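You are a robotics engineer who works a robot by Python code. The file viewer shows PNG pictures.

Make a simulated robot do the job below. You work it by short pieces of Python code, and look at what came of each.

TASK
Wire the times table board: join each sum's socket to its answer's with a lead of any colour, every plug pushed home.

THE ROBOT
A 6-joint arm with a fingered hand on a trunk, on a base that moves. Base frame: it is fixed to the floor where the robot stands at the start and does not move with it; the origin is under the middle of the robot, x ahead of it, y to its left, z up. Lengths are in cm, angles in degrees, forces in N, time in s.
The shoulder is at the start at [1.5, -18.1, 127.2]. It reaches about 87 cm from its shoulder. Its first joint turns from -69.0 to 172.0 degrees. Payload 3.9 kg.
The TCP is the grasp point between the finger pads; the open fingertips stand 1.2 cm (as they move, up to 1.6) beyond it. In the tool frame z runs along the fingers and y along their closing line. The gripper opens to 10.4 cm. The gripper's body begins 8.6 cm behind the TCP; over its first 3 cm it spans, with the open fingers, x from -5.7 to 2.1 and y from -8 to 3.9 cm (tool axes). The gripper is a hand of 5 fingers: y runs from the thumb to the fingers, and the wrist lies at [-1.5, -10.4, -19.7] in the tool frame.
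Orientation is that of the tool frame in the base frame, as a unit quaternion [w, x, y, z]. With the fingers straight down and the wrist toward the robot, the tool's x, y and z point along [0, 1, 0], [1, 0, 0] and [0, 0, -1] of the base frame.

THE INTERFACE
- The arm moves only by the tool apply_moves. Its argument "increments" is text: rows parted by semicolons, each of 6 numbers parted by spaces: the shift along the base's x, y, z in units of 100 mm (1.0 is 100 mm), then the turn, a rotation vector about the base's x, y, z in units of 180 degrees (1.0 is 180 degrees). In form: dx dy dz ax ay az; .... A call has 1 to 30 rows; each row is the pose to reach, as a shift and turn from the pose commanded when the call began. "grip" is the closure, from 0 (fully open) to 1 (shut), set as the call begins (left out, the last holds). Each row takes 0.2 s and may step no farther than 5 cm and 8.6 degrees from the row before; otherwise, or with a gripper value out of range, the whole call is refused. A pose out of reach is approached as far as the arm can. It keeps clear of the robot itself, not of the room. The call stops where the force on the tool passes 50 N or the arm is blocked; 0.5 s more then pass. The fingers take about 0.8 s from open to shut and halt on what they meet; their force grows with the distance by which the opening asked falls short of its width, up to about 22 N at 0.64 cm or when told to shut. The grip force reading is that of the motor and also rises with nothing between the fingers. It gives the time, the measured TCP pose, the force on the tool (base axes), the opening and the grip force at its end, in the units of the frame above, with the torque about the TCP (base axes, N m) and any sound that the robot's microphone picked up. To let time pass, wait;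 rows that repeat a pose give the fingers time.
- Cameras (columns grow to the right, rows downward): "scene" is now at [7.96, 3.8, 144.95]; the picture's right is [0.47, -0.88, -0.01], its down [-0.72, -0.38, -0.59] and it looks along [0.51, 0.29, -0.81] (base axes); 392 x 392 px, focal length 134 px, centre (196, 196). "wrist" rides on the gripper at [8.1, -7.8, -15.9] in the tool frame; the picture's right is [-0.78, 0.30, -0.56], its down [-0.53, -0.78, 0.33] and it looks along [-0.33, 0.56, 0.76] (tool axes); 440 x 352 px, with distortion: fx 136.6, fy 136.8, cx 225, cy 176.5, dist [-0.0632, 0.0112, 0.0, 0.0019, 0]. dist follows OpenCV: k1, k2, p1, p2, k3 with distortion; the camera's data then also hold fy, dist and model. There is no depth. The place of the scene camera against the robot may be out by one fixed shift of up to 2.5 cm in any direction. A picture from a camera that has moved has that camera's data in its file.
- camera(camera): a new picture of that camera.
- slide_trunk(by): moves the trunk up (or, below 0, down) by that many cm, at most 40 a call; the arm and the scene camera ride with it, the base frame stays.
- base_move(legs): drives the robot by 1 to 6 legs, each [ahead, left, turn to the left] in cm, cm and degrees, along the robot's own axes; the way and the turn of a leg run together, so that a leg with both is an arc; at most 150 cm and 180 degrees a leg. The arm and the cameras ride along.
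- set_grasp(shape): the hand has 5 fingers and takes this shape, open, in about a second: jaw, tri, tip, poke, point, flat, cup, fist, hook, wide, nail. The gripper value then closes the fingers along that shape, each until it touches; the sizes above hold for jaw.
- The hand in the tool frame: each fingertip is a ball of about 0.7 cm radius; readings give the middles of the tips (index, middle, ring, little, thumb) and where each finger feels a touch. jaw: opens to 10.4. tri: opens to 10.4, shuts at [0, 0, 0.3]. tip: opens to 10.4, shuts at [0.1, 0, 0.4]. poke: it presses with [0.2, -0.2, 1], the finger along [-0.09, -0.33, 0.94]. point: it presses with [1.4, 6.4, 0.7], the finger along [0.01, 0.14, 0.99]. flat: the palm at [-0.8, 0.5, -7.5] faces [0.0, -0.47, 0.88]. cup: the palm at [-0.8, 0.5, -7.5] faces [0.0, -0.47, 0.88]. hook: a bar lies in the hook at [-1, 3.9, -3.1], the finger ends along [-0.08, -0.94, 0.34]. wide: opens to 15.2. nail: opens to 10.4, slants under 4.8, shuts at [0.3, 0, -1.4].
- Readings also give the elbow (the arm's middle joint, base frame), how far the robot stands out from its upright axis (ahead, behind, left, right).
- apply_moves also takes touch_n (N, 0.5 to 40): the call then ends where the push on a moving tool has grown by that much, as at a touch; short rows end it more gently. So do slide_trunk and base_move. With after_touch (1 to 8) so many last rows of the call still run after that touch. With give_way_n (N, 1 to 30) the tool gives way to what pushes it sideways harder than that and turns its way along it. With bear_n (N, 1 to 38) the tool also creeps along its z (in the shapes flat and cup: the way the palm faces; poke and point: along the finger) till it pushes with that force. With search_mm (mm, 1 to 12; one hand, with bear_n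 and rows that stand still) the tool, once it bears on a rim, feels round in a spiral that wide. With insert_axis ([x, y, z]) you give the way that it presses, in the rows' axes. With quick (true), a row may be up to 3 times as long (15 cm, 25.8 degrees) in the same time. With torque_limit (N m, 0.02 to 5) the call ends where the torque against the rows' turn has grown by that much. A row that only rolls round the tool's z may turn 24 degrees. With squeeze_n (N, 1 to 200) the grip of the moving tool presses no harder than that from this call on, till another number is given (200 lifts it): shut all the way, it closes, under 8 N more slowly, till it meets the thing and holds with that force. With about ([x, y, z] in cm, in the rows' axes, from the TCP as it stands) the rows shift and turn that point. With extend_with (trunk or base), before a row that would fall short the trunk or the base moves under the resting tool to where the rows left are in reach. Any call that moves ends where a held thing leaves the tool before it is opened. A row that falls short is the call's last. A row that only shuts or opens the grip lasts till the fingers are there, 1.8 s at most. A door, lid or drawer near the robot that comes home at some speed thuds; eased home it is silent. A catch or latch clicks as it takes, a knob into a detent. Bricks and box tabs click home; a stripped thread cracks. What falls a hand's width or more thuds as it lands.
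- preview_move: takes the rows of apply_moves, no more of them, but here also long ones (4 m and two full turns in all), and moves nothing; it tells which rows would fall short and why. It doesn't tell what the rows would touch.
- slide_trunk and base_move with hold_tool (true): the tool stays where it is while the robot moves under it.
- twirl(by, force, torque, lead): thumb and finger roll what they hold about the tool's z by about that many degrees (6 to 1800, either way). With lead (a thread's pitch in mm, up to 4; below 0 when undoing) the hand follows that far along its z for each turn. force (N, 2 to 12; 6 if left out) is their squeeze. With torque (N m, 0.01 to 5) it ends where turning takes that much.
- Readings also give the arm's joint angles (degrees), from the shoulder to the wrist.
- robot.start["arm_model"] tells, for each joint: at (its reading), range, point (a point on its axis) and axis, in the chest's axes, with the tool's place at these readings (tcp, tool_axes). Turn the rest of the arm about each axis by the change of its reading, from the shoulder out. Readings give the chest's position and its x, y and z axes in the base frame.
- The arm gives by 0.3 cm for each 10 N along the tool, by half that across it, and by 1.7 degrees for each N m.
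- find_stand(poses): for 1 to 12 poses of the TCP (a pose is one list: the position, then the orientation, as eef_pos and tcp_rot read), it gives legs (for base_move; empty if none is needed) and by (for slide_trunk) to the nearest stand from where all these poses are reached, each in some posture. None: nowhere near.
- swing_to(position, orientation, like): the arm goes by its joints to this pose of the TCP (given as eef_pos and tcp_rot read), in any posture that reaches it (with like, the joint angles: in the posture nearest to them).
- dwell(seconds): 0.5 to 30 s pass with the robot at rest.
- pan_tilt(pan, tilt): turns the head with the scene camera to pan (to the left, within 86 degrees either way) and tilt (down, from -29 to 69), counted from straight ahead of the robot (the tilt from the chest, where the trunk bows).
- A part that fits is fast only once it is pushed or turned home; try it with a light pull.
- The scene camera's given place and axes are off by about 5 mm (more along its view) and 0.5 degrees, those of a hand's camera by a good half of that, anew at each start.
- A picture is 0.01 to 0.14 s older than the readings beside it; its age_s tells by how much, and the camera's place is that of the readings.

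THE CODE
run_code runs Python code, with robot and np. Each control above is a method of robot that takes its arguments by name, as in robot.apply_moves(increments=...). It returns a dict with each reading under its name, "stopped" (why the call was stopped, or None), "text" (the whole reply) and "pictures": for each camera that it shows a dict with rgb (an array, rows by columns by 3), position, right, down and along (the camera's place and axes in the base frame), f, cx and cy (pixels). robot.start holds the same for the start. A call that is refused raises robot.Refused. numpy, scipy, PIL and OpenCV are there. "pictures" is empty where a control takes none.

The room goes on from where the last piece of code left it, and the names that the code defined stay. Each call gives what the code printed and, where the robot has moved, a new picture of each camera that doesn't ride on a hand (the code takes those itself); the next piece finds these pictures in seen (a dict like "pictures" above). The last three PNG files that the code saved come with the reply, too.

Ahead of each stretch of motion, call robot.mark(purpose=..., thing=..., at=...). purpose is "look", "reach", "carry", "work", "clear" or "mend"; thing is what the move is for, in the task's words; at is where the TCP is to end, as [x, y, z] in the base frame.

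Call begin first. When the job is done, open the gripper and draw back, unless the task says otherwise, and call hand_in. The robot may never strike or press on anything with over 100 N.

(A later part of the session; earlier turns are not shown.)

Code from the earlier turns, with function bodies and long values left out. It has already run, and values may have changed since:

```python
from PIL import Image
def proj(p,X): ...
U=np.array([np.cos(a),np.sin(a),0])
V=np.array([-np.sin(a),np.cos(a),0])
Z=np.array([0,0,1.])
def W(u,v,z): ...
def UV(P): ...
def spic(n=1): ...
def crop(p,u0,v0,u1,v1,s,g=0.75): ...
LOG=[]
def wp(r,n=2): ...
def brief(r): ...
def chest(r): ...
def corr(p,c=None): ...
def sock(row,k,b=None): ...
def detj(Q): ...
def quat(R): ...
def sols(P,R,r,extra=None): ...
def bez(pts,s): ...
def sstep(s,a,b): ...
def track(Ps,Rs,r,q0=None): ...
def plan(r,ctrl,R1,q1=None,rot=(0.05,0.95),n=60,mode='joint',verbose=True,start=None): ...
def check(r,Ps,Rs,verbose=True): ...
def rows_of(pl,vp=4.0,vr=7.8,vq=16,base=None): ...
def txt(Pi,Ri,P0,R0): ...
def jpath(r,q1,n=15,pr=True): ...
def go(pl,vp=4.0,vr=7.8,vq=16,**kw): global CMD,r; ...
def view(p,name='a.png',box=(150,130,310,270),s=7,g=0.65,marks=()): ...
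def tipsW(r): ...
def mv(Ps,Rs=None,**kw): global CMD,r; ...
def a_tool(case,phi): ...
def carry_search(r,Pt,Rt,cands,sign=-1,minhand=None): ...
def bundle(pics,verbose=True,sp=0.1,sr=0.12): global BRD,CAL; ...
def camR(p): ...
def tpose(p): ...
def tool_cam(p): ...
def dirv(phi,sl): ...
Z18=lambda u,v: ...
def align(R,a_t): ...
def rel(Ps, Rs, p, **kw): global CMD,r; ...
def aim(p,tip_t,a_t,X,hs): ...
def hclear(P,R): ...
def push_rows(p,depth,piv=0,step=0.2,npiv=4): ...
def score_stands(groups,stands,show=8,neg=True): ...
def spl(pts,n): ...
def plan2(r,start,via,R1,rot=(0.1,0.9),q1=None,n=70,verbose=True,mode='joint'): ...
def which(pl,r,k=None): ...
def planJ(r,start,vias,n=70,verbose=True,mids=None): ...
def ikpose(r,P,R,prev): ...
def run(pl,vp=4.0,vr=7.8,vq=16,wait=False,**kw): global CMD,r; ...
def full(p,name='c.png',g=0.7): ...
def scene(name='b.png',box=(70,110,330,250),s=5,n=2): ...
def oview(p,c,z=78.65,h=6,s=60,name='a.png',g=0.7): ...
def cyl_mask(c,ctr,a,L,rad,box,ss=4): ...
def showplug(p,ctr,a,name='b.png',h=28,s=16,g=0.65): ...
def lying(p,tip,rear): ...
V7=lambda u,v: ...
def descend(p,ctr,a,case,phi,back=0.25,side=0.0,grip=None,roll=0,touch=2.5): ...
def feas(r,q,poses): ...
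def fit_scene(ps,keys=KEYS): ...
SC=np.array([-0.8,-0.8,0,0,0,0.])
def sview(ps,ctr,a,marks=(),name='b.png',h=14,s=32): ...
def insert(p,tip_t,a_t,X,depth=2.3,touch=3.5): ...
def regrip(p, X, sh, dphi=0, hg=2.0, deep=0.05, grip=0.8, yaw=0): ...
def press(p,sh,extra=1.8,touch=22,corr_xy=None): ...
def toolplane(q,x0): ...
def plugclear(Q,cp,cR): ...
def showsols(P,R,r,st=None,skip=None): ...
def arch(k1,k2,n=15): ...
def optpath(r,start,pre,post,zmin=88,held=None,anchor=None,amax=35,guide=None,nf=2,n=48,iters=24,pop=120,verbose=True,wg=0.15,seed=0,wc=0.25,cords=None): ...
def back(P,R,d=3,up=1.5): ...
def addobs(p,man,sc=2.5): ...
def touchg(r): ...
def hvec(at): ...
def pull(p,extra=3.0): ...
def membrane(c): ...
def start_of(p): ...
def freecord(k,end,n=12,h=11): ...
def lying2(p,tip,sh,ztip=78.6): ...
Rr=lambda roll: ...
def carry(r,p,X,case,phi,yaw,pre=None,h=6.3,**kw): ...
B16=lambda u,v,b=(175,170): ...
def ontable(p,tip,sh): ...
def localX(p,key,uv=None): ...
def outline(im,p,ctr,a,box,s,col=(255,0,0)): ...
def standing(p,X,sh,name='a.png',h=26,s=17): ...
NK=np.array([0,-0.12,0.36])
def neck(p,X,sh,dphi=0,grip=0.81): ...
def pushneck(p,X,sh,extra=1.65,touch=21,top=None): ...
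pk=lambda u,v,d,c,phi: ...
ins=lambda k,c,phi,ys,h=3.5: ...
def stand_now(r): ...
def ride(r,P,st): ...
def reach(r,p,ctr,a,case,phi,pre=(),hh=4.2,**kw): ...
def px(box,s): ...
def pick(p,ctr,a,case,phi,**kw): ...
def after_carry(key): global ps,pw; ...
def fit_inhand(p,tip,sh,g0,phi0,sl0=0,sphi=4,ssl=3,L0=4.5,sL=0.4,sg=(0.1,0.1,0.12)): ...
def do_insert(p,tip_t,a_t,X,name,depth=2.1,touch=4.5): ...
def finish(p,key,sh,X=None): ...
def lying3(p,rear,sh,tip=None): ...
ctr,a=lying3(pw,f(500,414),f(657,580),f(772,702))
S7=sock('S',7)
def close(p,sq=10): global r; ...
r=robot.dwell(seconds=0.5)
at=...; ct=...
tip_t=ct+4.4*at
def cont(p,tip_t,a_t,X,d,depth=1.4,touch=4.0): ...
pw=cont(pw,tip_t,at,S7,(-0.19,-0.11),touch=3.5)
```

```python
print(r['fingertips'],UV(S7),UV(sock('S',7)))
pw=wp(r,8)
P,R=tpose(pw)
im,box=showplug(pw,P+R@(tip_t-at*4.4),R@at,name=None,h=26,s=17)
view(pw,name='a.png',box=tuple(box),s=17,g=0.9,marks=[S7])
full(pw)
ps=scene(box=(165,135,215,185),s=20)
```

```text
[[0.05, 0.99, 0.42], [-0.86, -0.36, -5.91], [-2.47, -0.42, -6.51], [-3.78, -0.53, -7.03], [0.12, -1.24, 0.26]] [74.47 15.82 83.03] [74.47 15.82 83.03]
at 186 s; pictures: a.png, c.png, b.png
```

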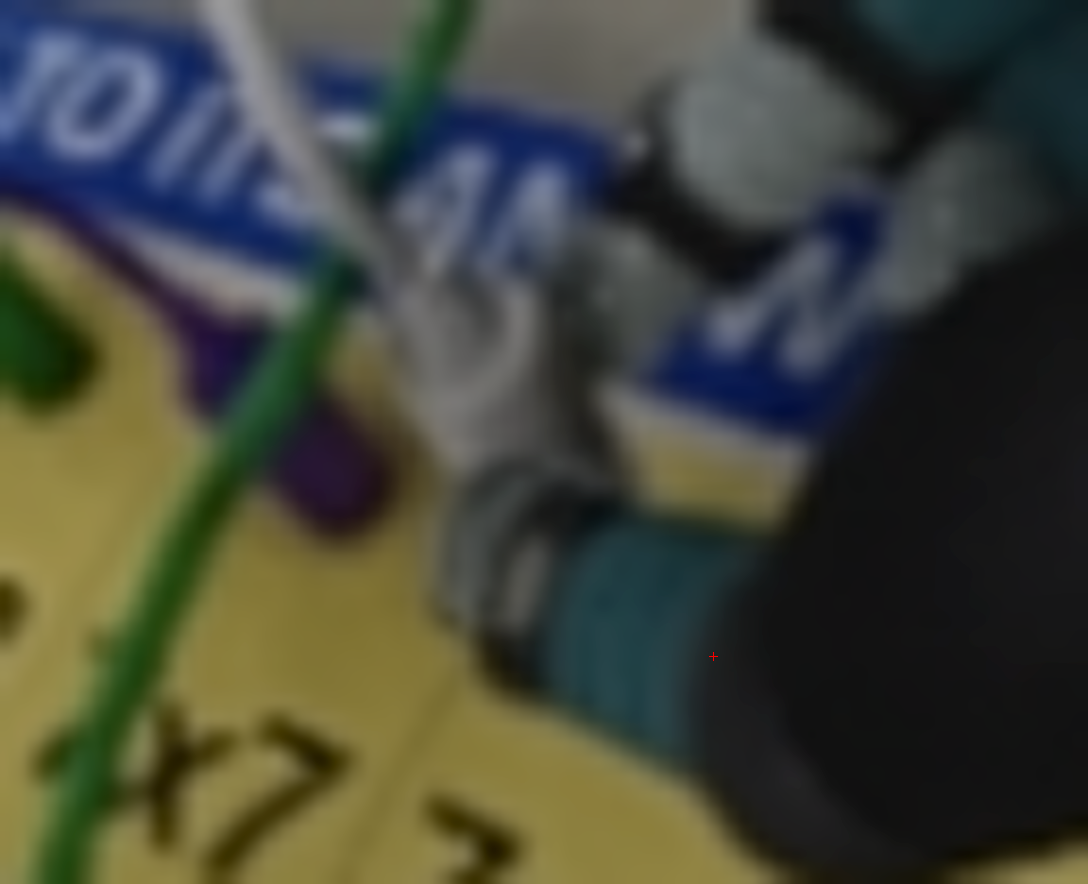

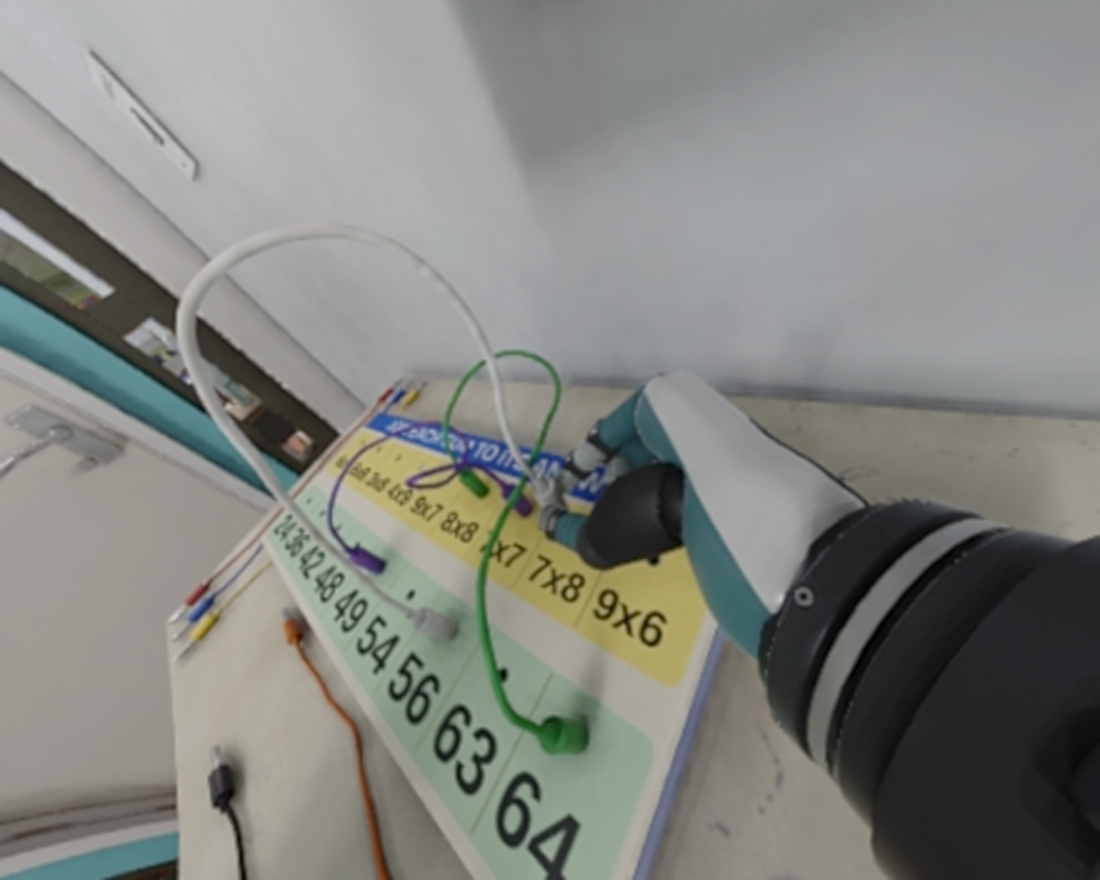

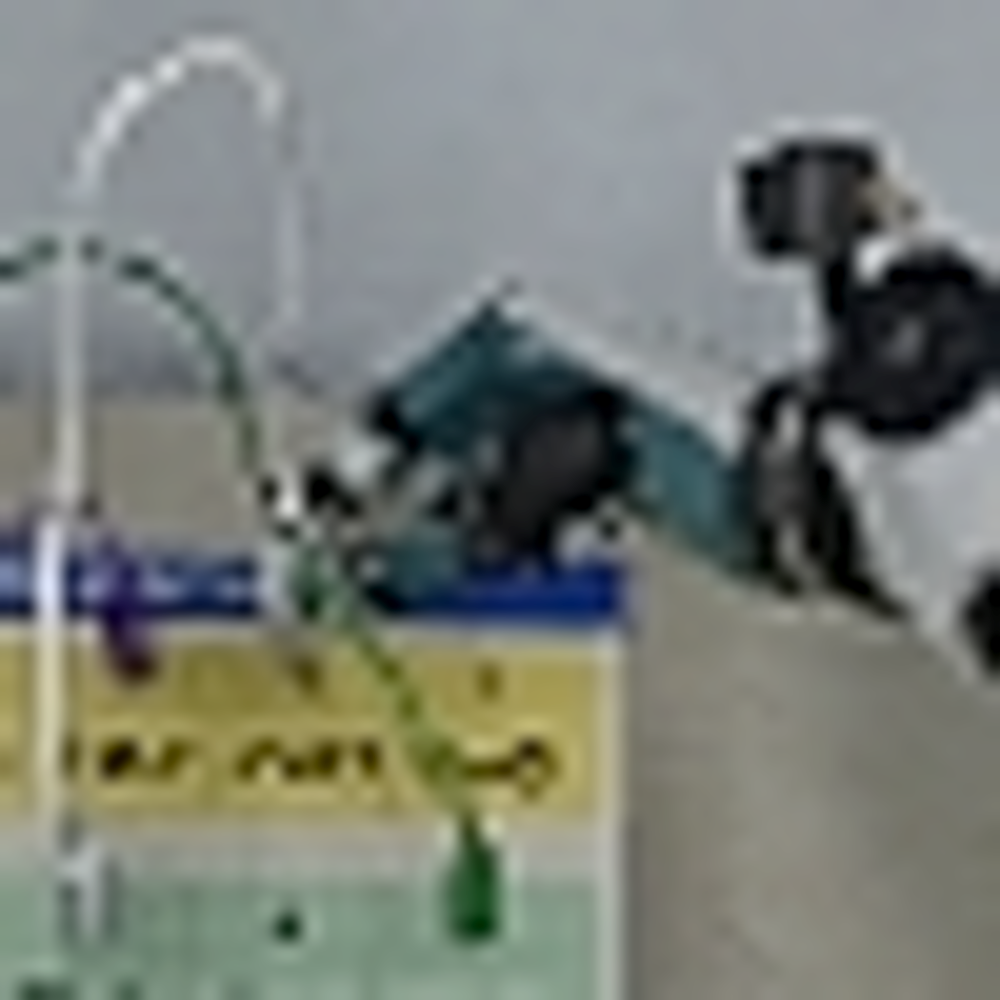

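```python
ims=[]
for p in (LOG[-4],LOG[-3],LOG[-1]):
    P,R=tpose(p);print(UV(P),p['tips'][0],p['tips'][4])
    bx=np.array([206,186,240,220]);im=crop(p,*bx,18,1.0).copy().astype(float);im=np.clip((im-20)*1.6,0,255).astype(np.uint8)
    im2=outline(im.copy(),p,P+R@(tip_t-at*4.4),R@at,bx,18)
    ims.append(np.vstack([im,im2]))
Image.fromarray(np.hstack(ims)).save('a.png')
ps=spic(12);fit_scene(ps);P,R=tpose(pw);sview(ps,P+R@(tip_t-at*4.4),R@at,marks=[S7,sock('S',8)],h=10,s=45)
```

```text
[74.54 15.39 89.1 ] [0.05, 0.99, 0.42] [-0.04, -1.3, 0.27]
[74.93 15.32 87.48] [0.05, 0.99, 0.42] [0.12, -1.24, 0.26]
[74.61 15.15 87.55] [0.05, 0.99, 0.42] [0.12, -1.24, 0.26]
scene cal [-0.47 -0.63  0.93 -0.01  0.01 -0.01] 11 0.15434620712649103
at 186 s; pictures: a.png, b.png
```

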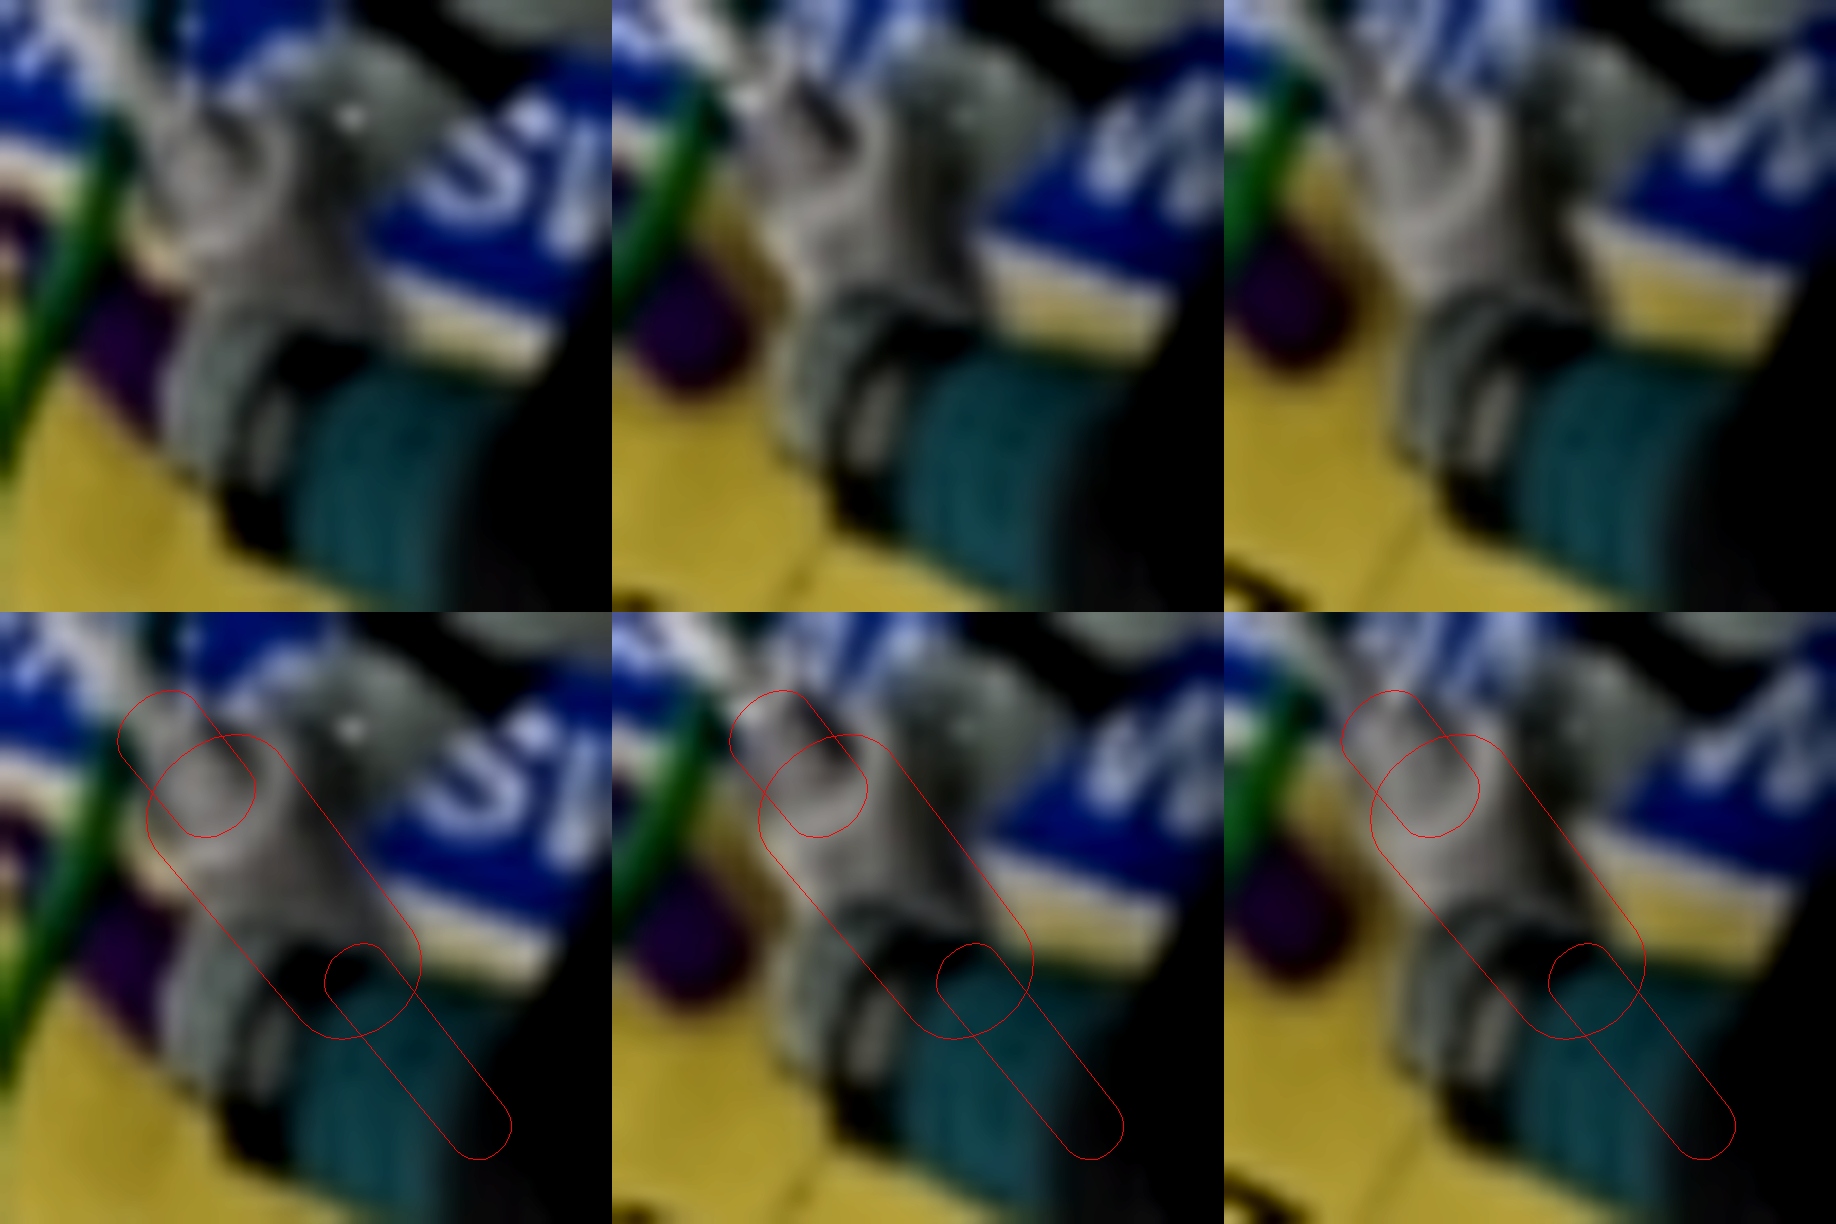

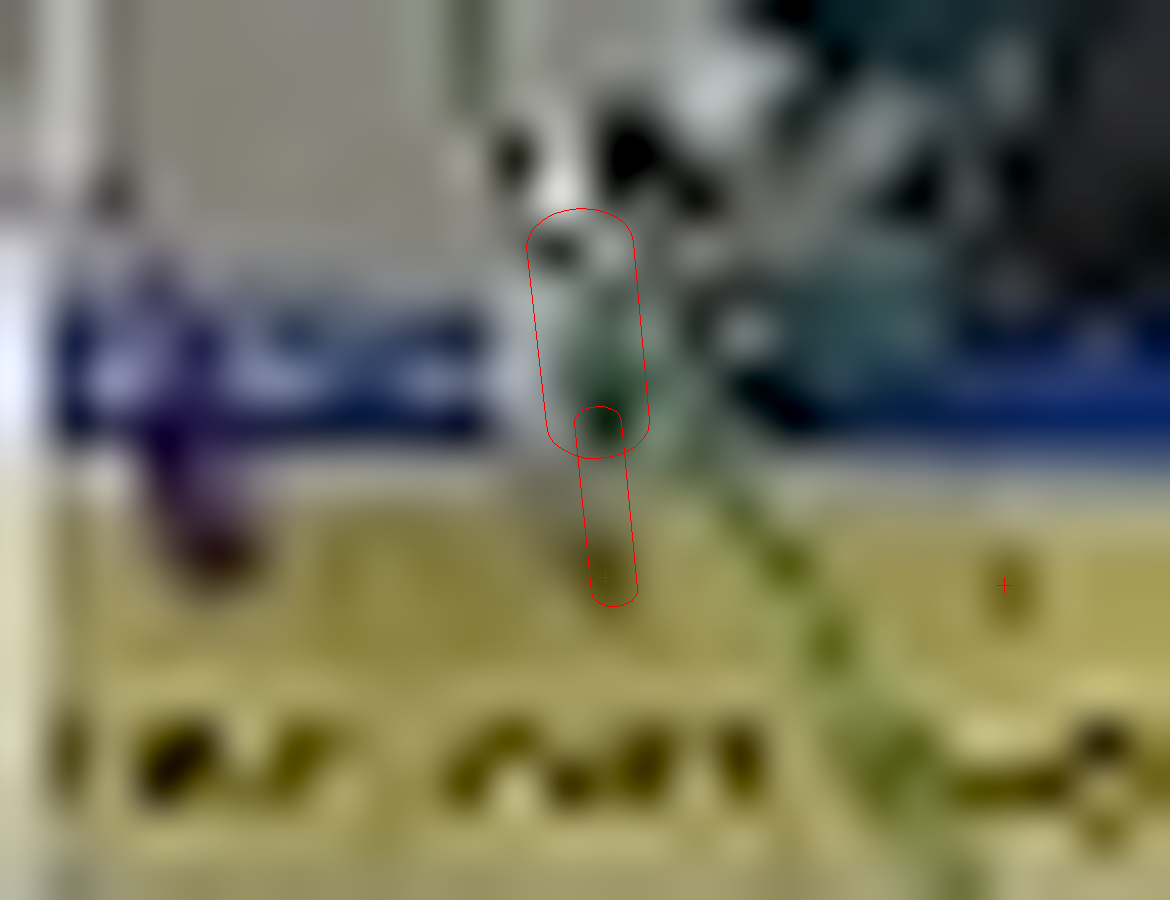

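```python
ps=spic(30);c=corr(ps,SC);u,v=proj(c,S7)[0];print(u,v,proj(c,S7+V)[0]-[u,v],proj(c,S7+U)[0]-[u,v],proj(c,S7+Z)[0]-[u,v])
u0,v0=int(round(u)),int(round(v));A=ps['rgb'][v0-11:v0+3,u0-5:u0+5].astype(int)
print('cols',np.arange(u0-5,u0+5),'rows from',v0-11)
print((A@[.3,.59,.11]).round().astype(int));print(A[...,0]-A[...,2]);
u8,v8=proj(c,sock('S',8))[0];print(u8,v8);B=ps['rgb'][int(round(v8))-2:int(round(v8))+3,int(round(u8))-2:int(round(u8))+3].astype(int);print((B@[.3,.59,.11]).round().astype(int))
P,R=tpose(pw);cw=corr(pw);shd=P+R@(tip_t-at*3)
for nm,d in (('U',U),('V',V),('Z',Z)): print(nm,proj(cw,shd+d*0.1)[0]-proj(cw,shd)[0])
print('axis',UV(R@at),'y',UV(R[:,1]))
Image.fromarray(np.kron(np.clip((ps['rgb'][v0-14:v0+5,u0-12:u0+12].astype(float)-40)*1.5,0,255).astype(np.uint8),np.ones((40,40,1),np.uint8))).save('a.png')
```

```text
179.95034020745084 168.3250571410329 [-1.71 -0.01] [ 0.08 -1.2 ] [-0.13 -1.27]
cols [175 176 177 178 179 180 181 182 183 184] rows from 157
[[115 119  75 126 114 120 120 156 154  90]
 [115 117  88 116 144  52  62 158 133  33]
 [110 114 127  23 170  15   1  66  85  49]
 [112 112 119  89 203  52  62   9  71  80]
 [113 111 117  92  40 136  68 101  78  87]
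 [108 108 103 149 124  70  75  42  37  40]
 [ 59  42  39 143 109  69 105  31  94  44]
 [ 47  93  85 157  84  42  68  72   9  12]
 [ 23  21  20 103 107  18 102  67  56   7]
 [128 121 119  96  89  92  96  74  92 117]
 [ 97  99 107  97  84  91 115 124  75 120]
 [107  96 100 103  75  50 113 123 113  62]
 [112 105 102 105 112  72 111 129 126 115]
 [108 109 106 114 119 119 112 125 121 121]]
[[ 11   9   8   7   7   5   0  -6  -8  -9]
 [ 12  10   9   7   5   2  -3  -6  -6  -6]
 [ 13  11   9   6   4   1   0  -2  -1  -1]
 [ 12  12   9   5   1   1   1   2   3   2]
 [  6   7   6   2   0   0   2   3   2  -4]
 [-13 -10  -8  -5  -4  -3  -2  -1  -5 -14]
 [-38 -34 -24 -13  -7  -6  -5  -5  -9 -21]
 [-50 -44 -32 -17  -7  -5  -6  -6 -11 -20]
 [-33 -30 -21 -10  -2   1   1  -1  -5 -14]
 [  9   9  11  12  12  15  19  18  11   8]
 [ 49  49  47  40  32  34  43  44  38  38]
 [ 68  68  65  58  48  50  61  64  58  56]
 [ 72  72  72  68  62  63  70  72  67  61]
 [ 74  73  74  73  72  72  75  76  72  64]]
188.8138533266475 168.5064621080017
[[127 129 143 144 145]
 [124 119  90 138 135]
 [124 126  81 136 136]
 [124 129 133 139 141]
 [140 140 137 151 160]]
U [ 0.31 -0.55]
V [-0.51 -0.18]
Z [-0.25 -0.32]
axis [ 0.  0. -1.] y [0.98 0.21 0.  ]
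at 186 s; pictures: a.png
```

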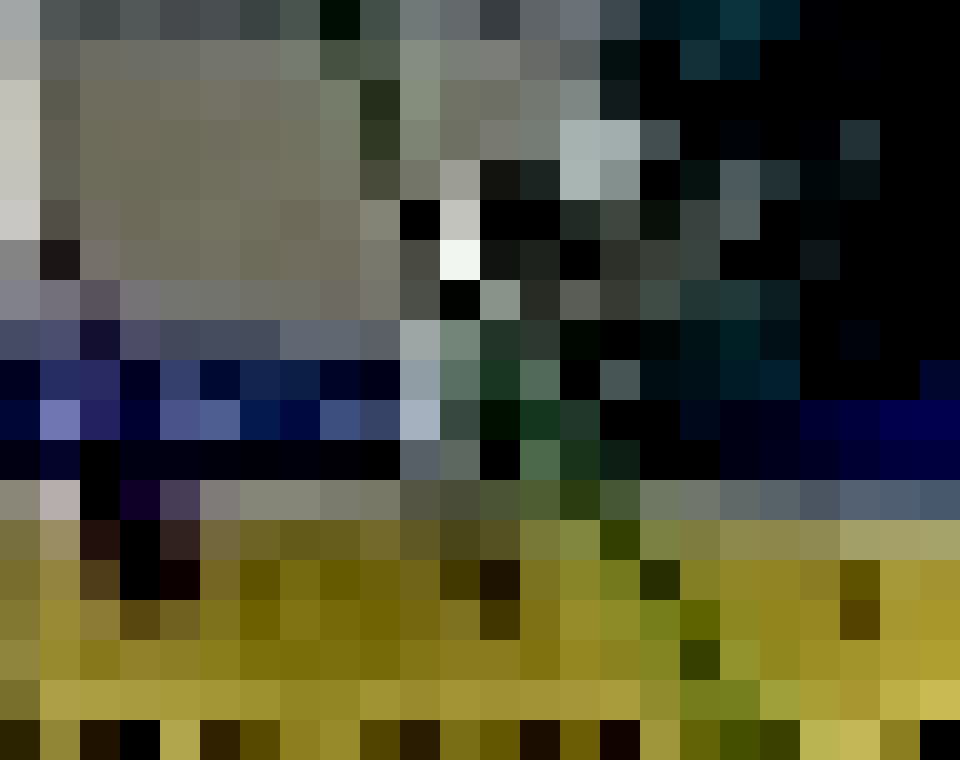

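```python
P,R=tpose(pw);robot.mark(purpose='work',thing='white lead, second plug into socket 7x8',at=(P-V*0.35-Z*1.0).tolist())
rel([P+Z*0.3-V*0.08,P+Z*0.35-V*0.35],[R,R],pw)
pw=wp(r,4);P,R=tpose(pw);print('model tip - socket',UV(P+R@tip_t-S7),r['fingertips'][0],r['fingertips'][4])
def spix(X,n=20,up=8,w=4):
    ps=spic(n);c=corr(ps,SC);u,v=proj(c,X)[0];u0,v0=int(round(u)),int(round(v));A=ps['rgb'][v0-up:v0+3,u0-w:u0+w+1].astype(int)
    print('hole %.2f %.2f'%(u,v),'cols',np.arange(u0-w,u0+w+1),'rows from',v0-up)
    L=(A@[.3,.59,.11]).round().astype(int);C=A[...,0]-A[...,2]
    for i in range(len(L)): print(v0-up+i,' '.join('%4d'%x for x in L[i]),' |',' '.join('%4d'%x for x in C[i]))
    return ps
ps=spix(S7);sview(ps,P+R@(tip_t-at*4.4),R@at,marks=[S7,sock('S',8)],h=10,s=45)
showplug(pw,P+R@(tip_t-at*4.4),R@at,name='a.png',h=22,s=18,g=0.85);
```

```text
t 186.8 stop None UV [74.59 14.81 87.75] F [-0.36  0.2   0.2 ] T [ 0.02 -0.01  0.02] w 1.19 gf 4.2 q [29.7, 25.9, 0.0, 75.2, 69.7, -52.6, 20.7]
   > touch: [[0.21, 0.63, 0.52], -, -, -, [0.12, -0.67, 0.36]]
   > joints allow a turn about the tool's z of: [100.0, -40.0]
model tip - socket [-0.16 -0.4   0.04] [0.1, 0.96, 0.44] [0.11, -1.26, 0.16]
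hole 179.96 168.33 cols [176 177 178 179 180 181 182 183 184] rows from 160
160  114  116  116   51  218   34   63   84   95  |   10    9    6    2   -2   -3    0    3    3
161  111  113  116   66   81  141   96  101   86  |    5    5    2    0   -2   -2    2    2   -1
162  108  107   99  157   83  128   88   31   24  |  -13  -11   -8   -6   -4   -3    0   -1   -9
163   44   46   46  159   59   47   59   79   47  |  -36  -32  -24  -13   -6   -5   -5   -6  -14
164   95  104   75  167   85   23   69   31    1  |  -47  -41  -30  -16   -6   -4   -6   -8   -4
165   24   21   18  103   47   45   40   67   34  |  -32  -28  -19   -7    1    3   -2   -6  -11
166  129  119  114   85  113   81  103   43  115  |    8    9   12   16   20   20   15   10    7
167  103   99  109   95   98   94   99   98   97  |   49   48   47   42   40   43   43   36   35
168   98  104  102   91   52   93  106  122   68  |   67   68   66   59   55   60   63   58   53
169  105  109  104  106   77  107  105  129  104  |   72   73   72   68   66   69   72   69   62
170  106  109  106  114  120  114  107  127  120  |   73   73   73   73   73   73   75   73   68
at 187 s; pictures: scene, b.png, a.png
```

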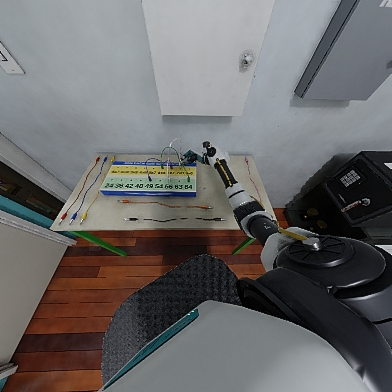

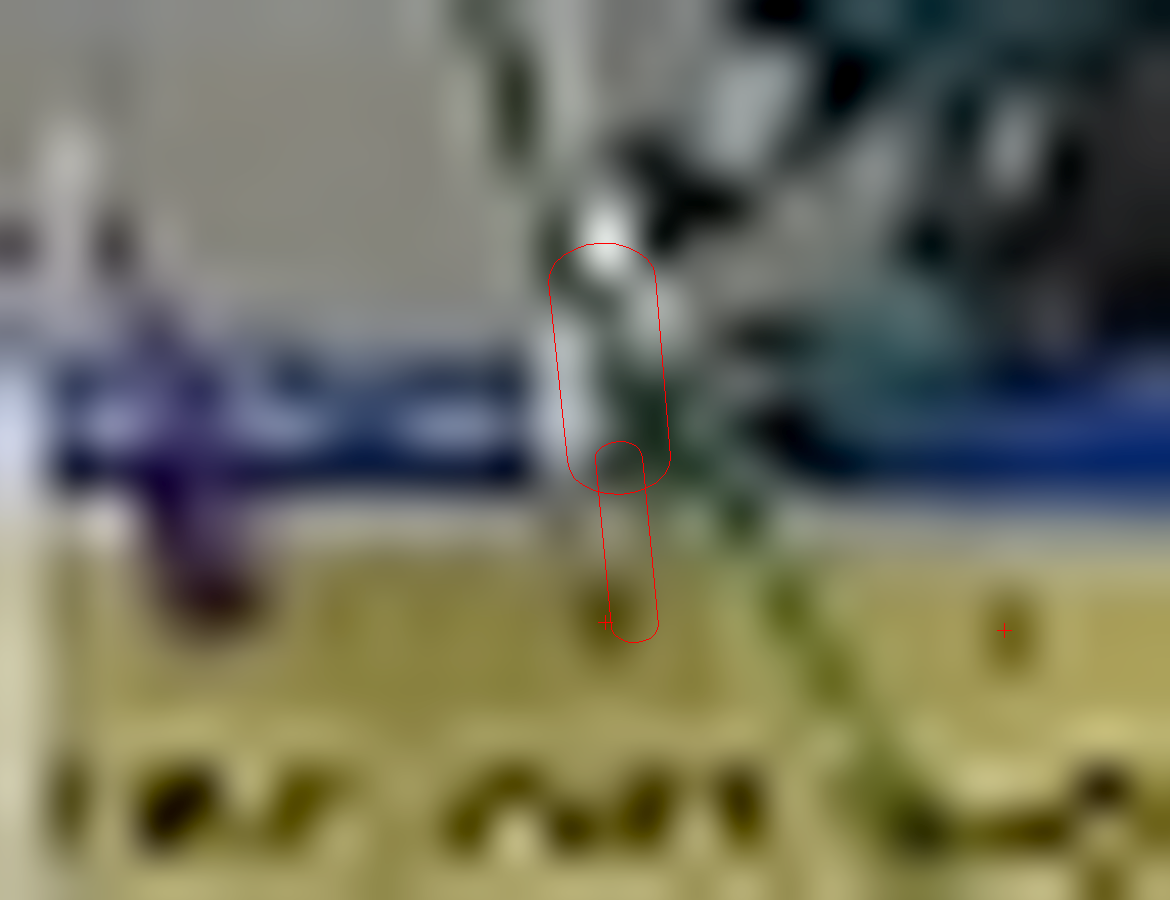

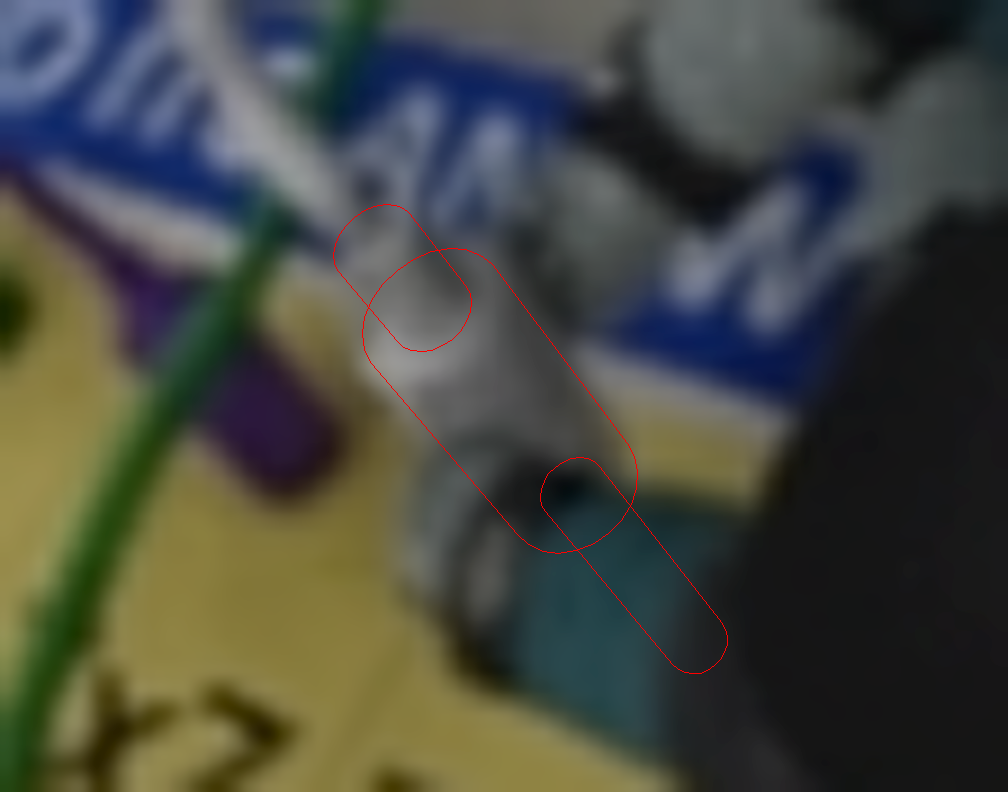

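```python
P,R=tpose(pw);zs=np.arange(0.2,1.75,0.2)
rel([P+U*0.05-Z*z for z in zs],[R]*len(zs),pw,touch_n=3.5)
pw=wp(r,4);P,R=tpose(pw);print('model tip - socket',UV(P+R@tip_t-S7),r['fingertips'][0],r['fingertips'][4])
ps=spix(S7);sview(ps,P+R@(tip_t-at*4.4),R@at,marks=[S7,sock('S',8)],h=10,s=45)
showplug(pw,P+R@(tip_t-at*4.4),R@at,name='a.png',h=22,s=18,g=0.85);
```

```text
t 189.2 stop stopped in row 8: the force on the tool changed by as much as was asked; the commanded pose now lies on the row's line, as far along as the tool got UV [74.77 14.8  86.57] F [0.62 0.77 1.5 ] T [ 0.02 -0.04  0.  ] w 0.83 gf 6.1 q [30.0, 25.4, 0.0, 72.7, 70.9, -51.8, 18.0]
   > touch: [[0.25, 0.61, 0.52], -, -, -, [0.23, -0.69, 0.38]]
   > joints allow a turn about the tool's z of: [100.0, -40.0]
   > stopped in row 8: the force on the tool changed by as much as was asked; the commanded pose now lies on the row's line, as far along as the tool got
model tip - socket [-0.02 -0.47 -1.33] [0.04, 1.02, 0.41] [0.13, -1.27, 0.27]
hole 179.96 168.33 cols [176 177 178 179 180 181 182 183 184] rows from 160
160  113  116  109  113   79    4   23  102   92  |   10   10    6    2    1    0   -3   -4   -4
161  109  116  114  116   95   31   28   13  120  |    5    4    2   -1   -2   -4   -5   -4   -2
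162  106  107   91  185   72   60   92   69  100  |  -14  -13  -10   -7   -5   -7  -12  -11   -8
163   48   52   46  170  104  111   44   12   12  |  -38  -33  -24  -12   -7  -11  -17  -16  -16
164   99   97   68  160   50   48   51  107   54  |  -48  -41  -29  -14   -7   -9  -12  -12  -14
165   24   21   24  168   59   75  112   48    6  |  -33  -28  -18   -8   -3   -3   -3   -1    0
166  128  121   98  152  116  108  100   89   42  |    6    9   11   10    8   10   15   17   15
167  103   99  100  104   32   57  118   84  126  |   48   47   45   36   28   32   40   40   39
168   98   95  105  100   33  109  105  103   62  |   66   66   65   54   41   53   60   58   54
169  102  108  101  100   82  112  101  109  106  |   72   72   71   66   63   67   71   68   61
170  109  115  108  119  120  114  111  117  109  |   73   74   74   73   72   74   74   71   65
at 189 s; pictures: scene, b.png, a.png
```

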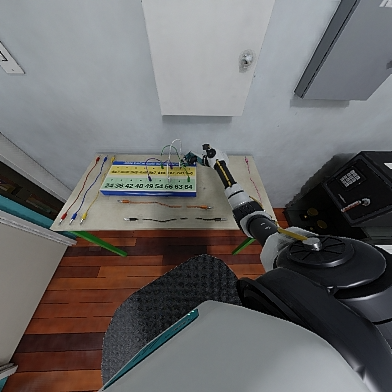

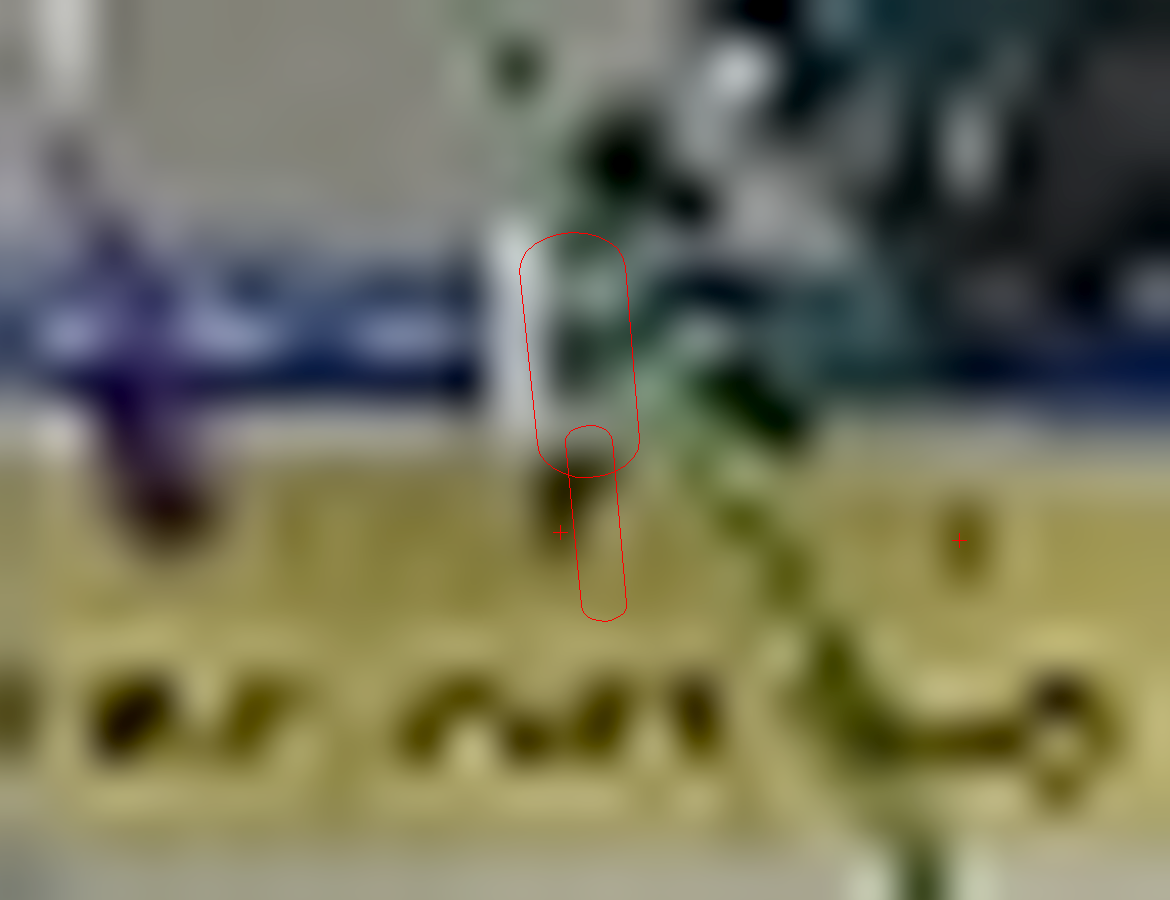

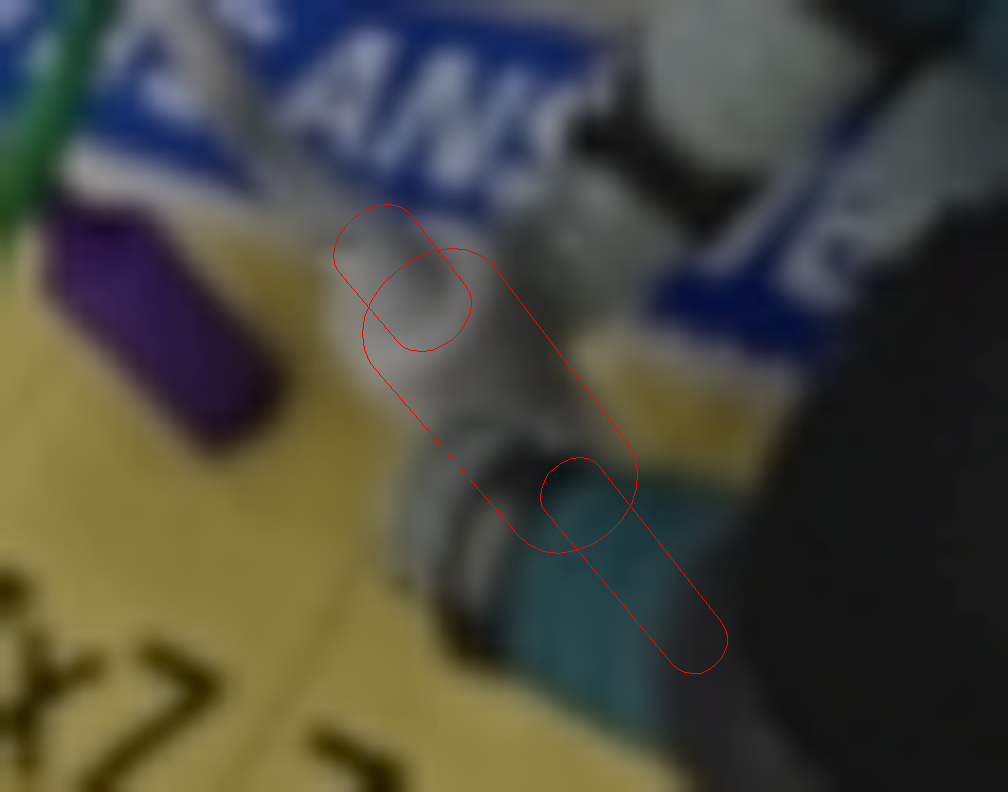

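```python
pw=neck(pw,S7,1.9);standing(pw,S7,1.9,h=22,s=18);print(r['fingertips'][0],r['fingertips'][4])
```

```text
t 191.0 stop None UV [74.7  15.57 88.5 ] F [ 0.06 -0.53 -0.5 ] T [ 0.03 -0.02 -0.02] w 2.34 gf 0.0 q [30.4, 25.1, 0.0, 75.9, 67.9, -53.2, 22.3]
   > joints allow a turn about the tool's z of: [100.0, -40.0]
pinch point - socket [0.11 0.01 5.41]
[-0.02, 1.8, 0.45] [-0.06, -1.7, 0.23]
at 191 s; pictures: scene, a.png
```

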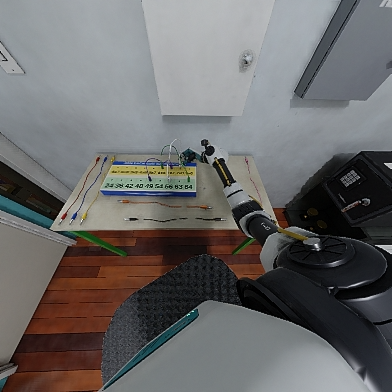

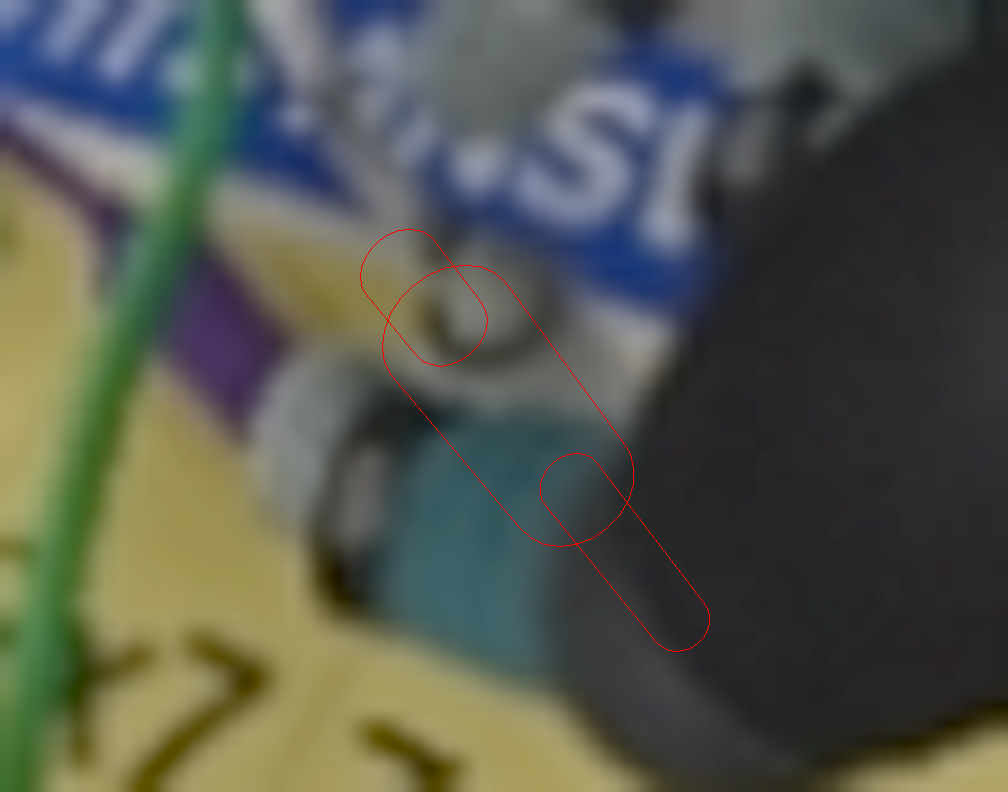

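```python
pw=wp(r,8);im,box=showplug(pw,S7+Z*(1.9+1.4),-Z,name=None,h=26,s=17,g=0.9)
im=outline(im,pw,sock('S',6)+Z*1.4,-Z,box,17);im=outline(im,pw,sock('S',5)+Z*1.4,-Z,box,17);Image.fromarray(im).save('a.png');print(box)
ps=spix(S7,up=11);sview(ps,S7+Z*3.3,-Z,marks=[S7,sock('S',8)],h=10,s=45)
```

```text
[196 182 260 234]
hole 179.97 168.33 cols [176 177 178 179 180 181 182 183 184] rows from 157
157  111  114  110   86   10   18   98   90   81  |   11    9    4    0   -2    0    0   -1   -4
158  113  116   70  136   57   43   97  101   27  |   10    7    2   -1   -1    2    4    3   -2
159  112  107   35  139   57   95   90   97   54  |   11    7    2   -1    0    4    5    2   -4
160  110  117  100  140   66   92   93   98   83  |   11    8    3    0    0    3    2   -4  -13
161  108  111  103  142  101   54   53   41   52  |    5    3    1   -2   -1    0   -4  -14  -25
162  106  105   90  149  110   46  119   31   54  |  -14  -12  -10   -7   -5   -4   -8  -19  -30
163   50   50   52  122  110   87   59   12   45  |  -39  -34  -25  -13   -8   -7  -11   -9  -31
164   98  107   71   44   65   68  123   19   15  |  -49  -42  -30  -15   -7   -9  -15  -18  -30
165   24   24   28  169  107  146   61  107   31  |  -33  -27  -18   -6   -1   -4  -12  -21  -33
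166  131  126  104  143  113  106   90   90  117  |    9   10   13   15   15   14   12    5   -4
167  107  103  107  105   62   94  115   95   87  |   50   50   49   42   37   41   45   40   34
168  102  103  106   92   47  108  113  113   78  |   69   69   68   60   54   60   67   63   58
169  109  116  107  103   89  107  109  125  125  |   74   75   74   69   67   70   74   73   68
170  114  118  113  123  121  125  118  126  118  |   75   76   75   74   74   75   77   75   71
at 191 s; pictures: a.png, b.png
```

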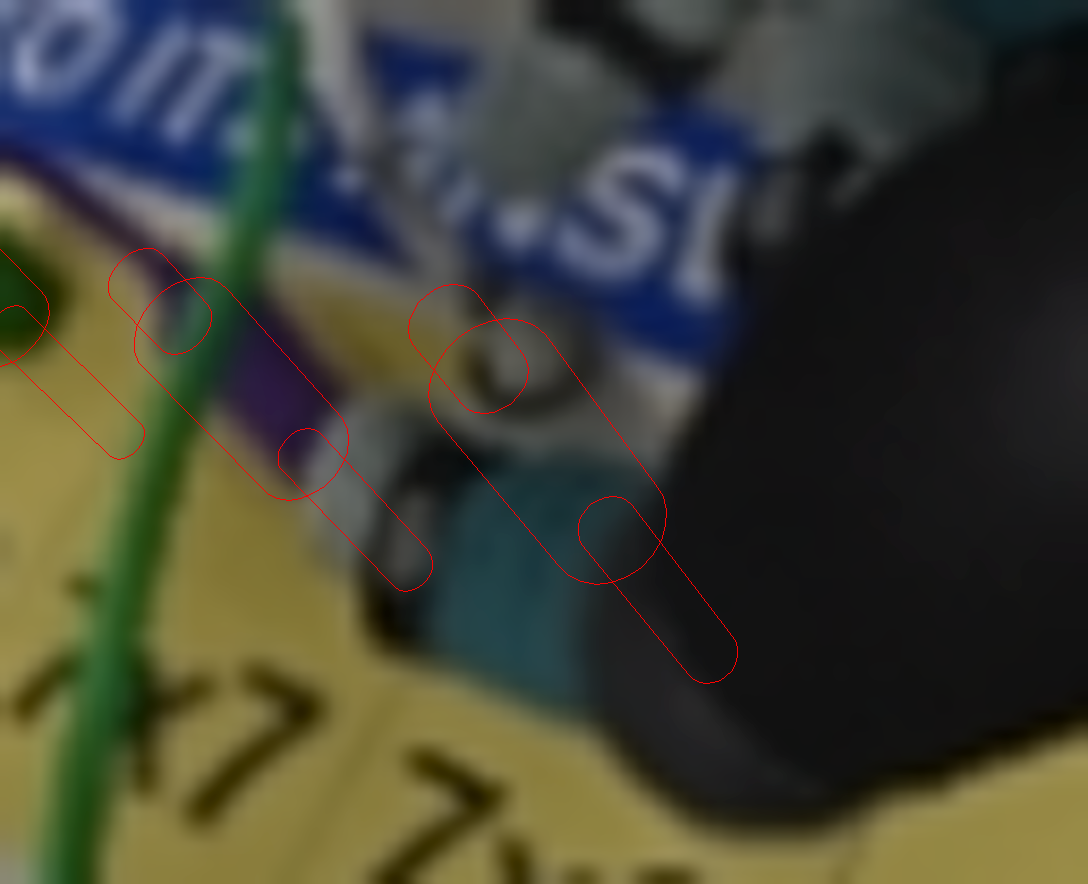

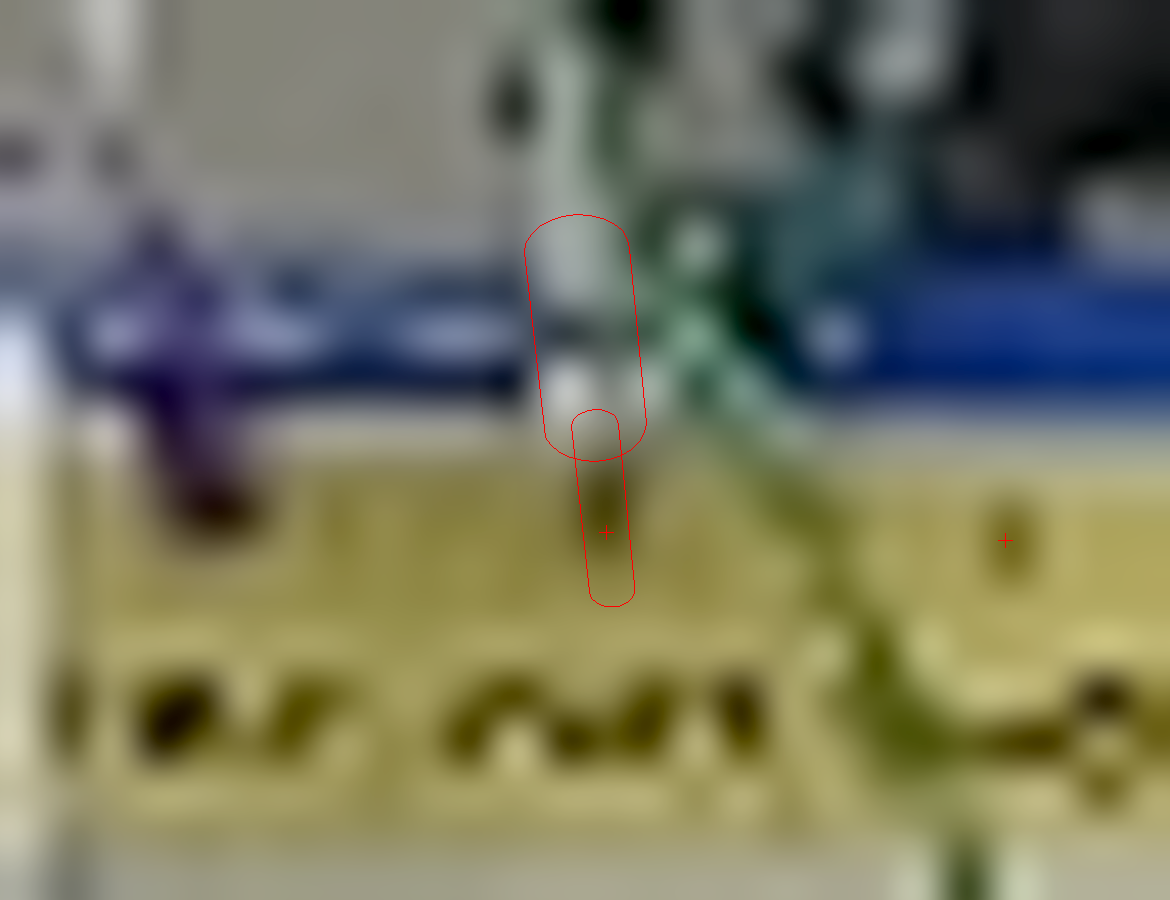

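```python
robot.mark(purpose='work',thing='white lead, push second plug home in socket 7x8',at=(S7+Z*3.4).tolist())
pw=finish(pw,('S',7),1.9,X=S7+U*0.15-V*0.12)
```

```text
t 194.9 stop None UV [74.69 15.67 86.07] F [-2.74  1.36 13.9 ] T [0.   0.04 0.06] w 0.02 gf 10.0 q [31.0, 24.2, 0.0, 70.1, 71.5, -51.1, 15.6]
   > touch: [[0.47, 0.22, -0.25], -, -, -, [0.34, -0.38, -0.01]]
   > joints allow a turn about the tool's z of: [90.0, -30.0]
   > heard: snap
pinch point - socket [-0.2   0.16  2.67]
t 195.9 stop None UV [74.57 15.51 86.34] F [-0.84  4.57 -0.5 ] T [-0.01  0.07 -0.01] w 0.02 gf 9.3 q [30.2, 24.4, 0.0, 72.6, 69.7, -51.9, 18.5]
   > touch: [[0.41, 0.3, -0.25], -, -, -, [0.06, -0.32, 0.06]]
   > joints allow a turn about the tool's z of: [90.0, -40.0]
TCP [74.54 15.59 86.27]
HOME ('S', 7)
at 196 s; pictures: scene, a.png
```

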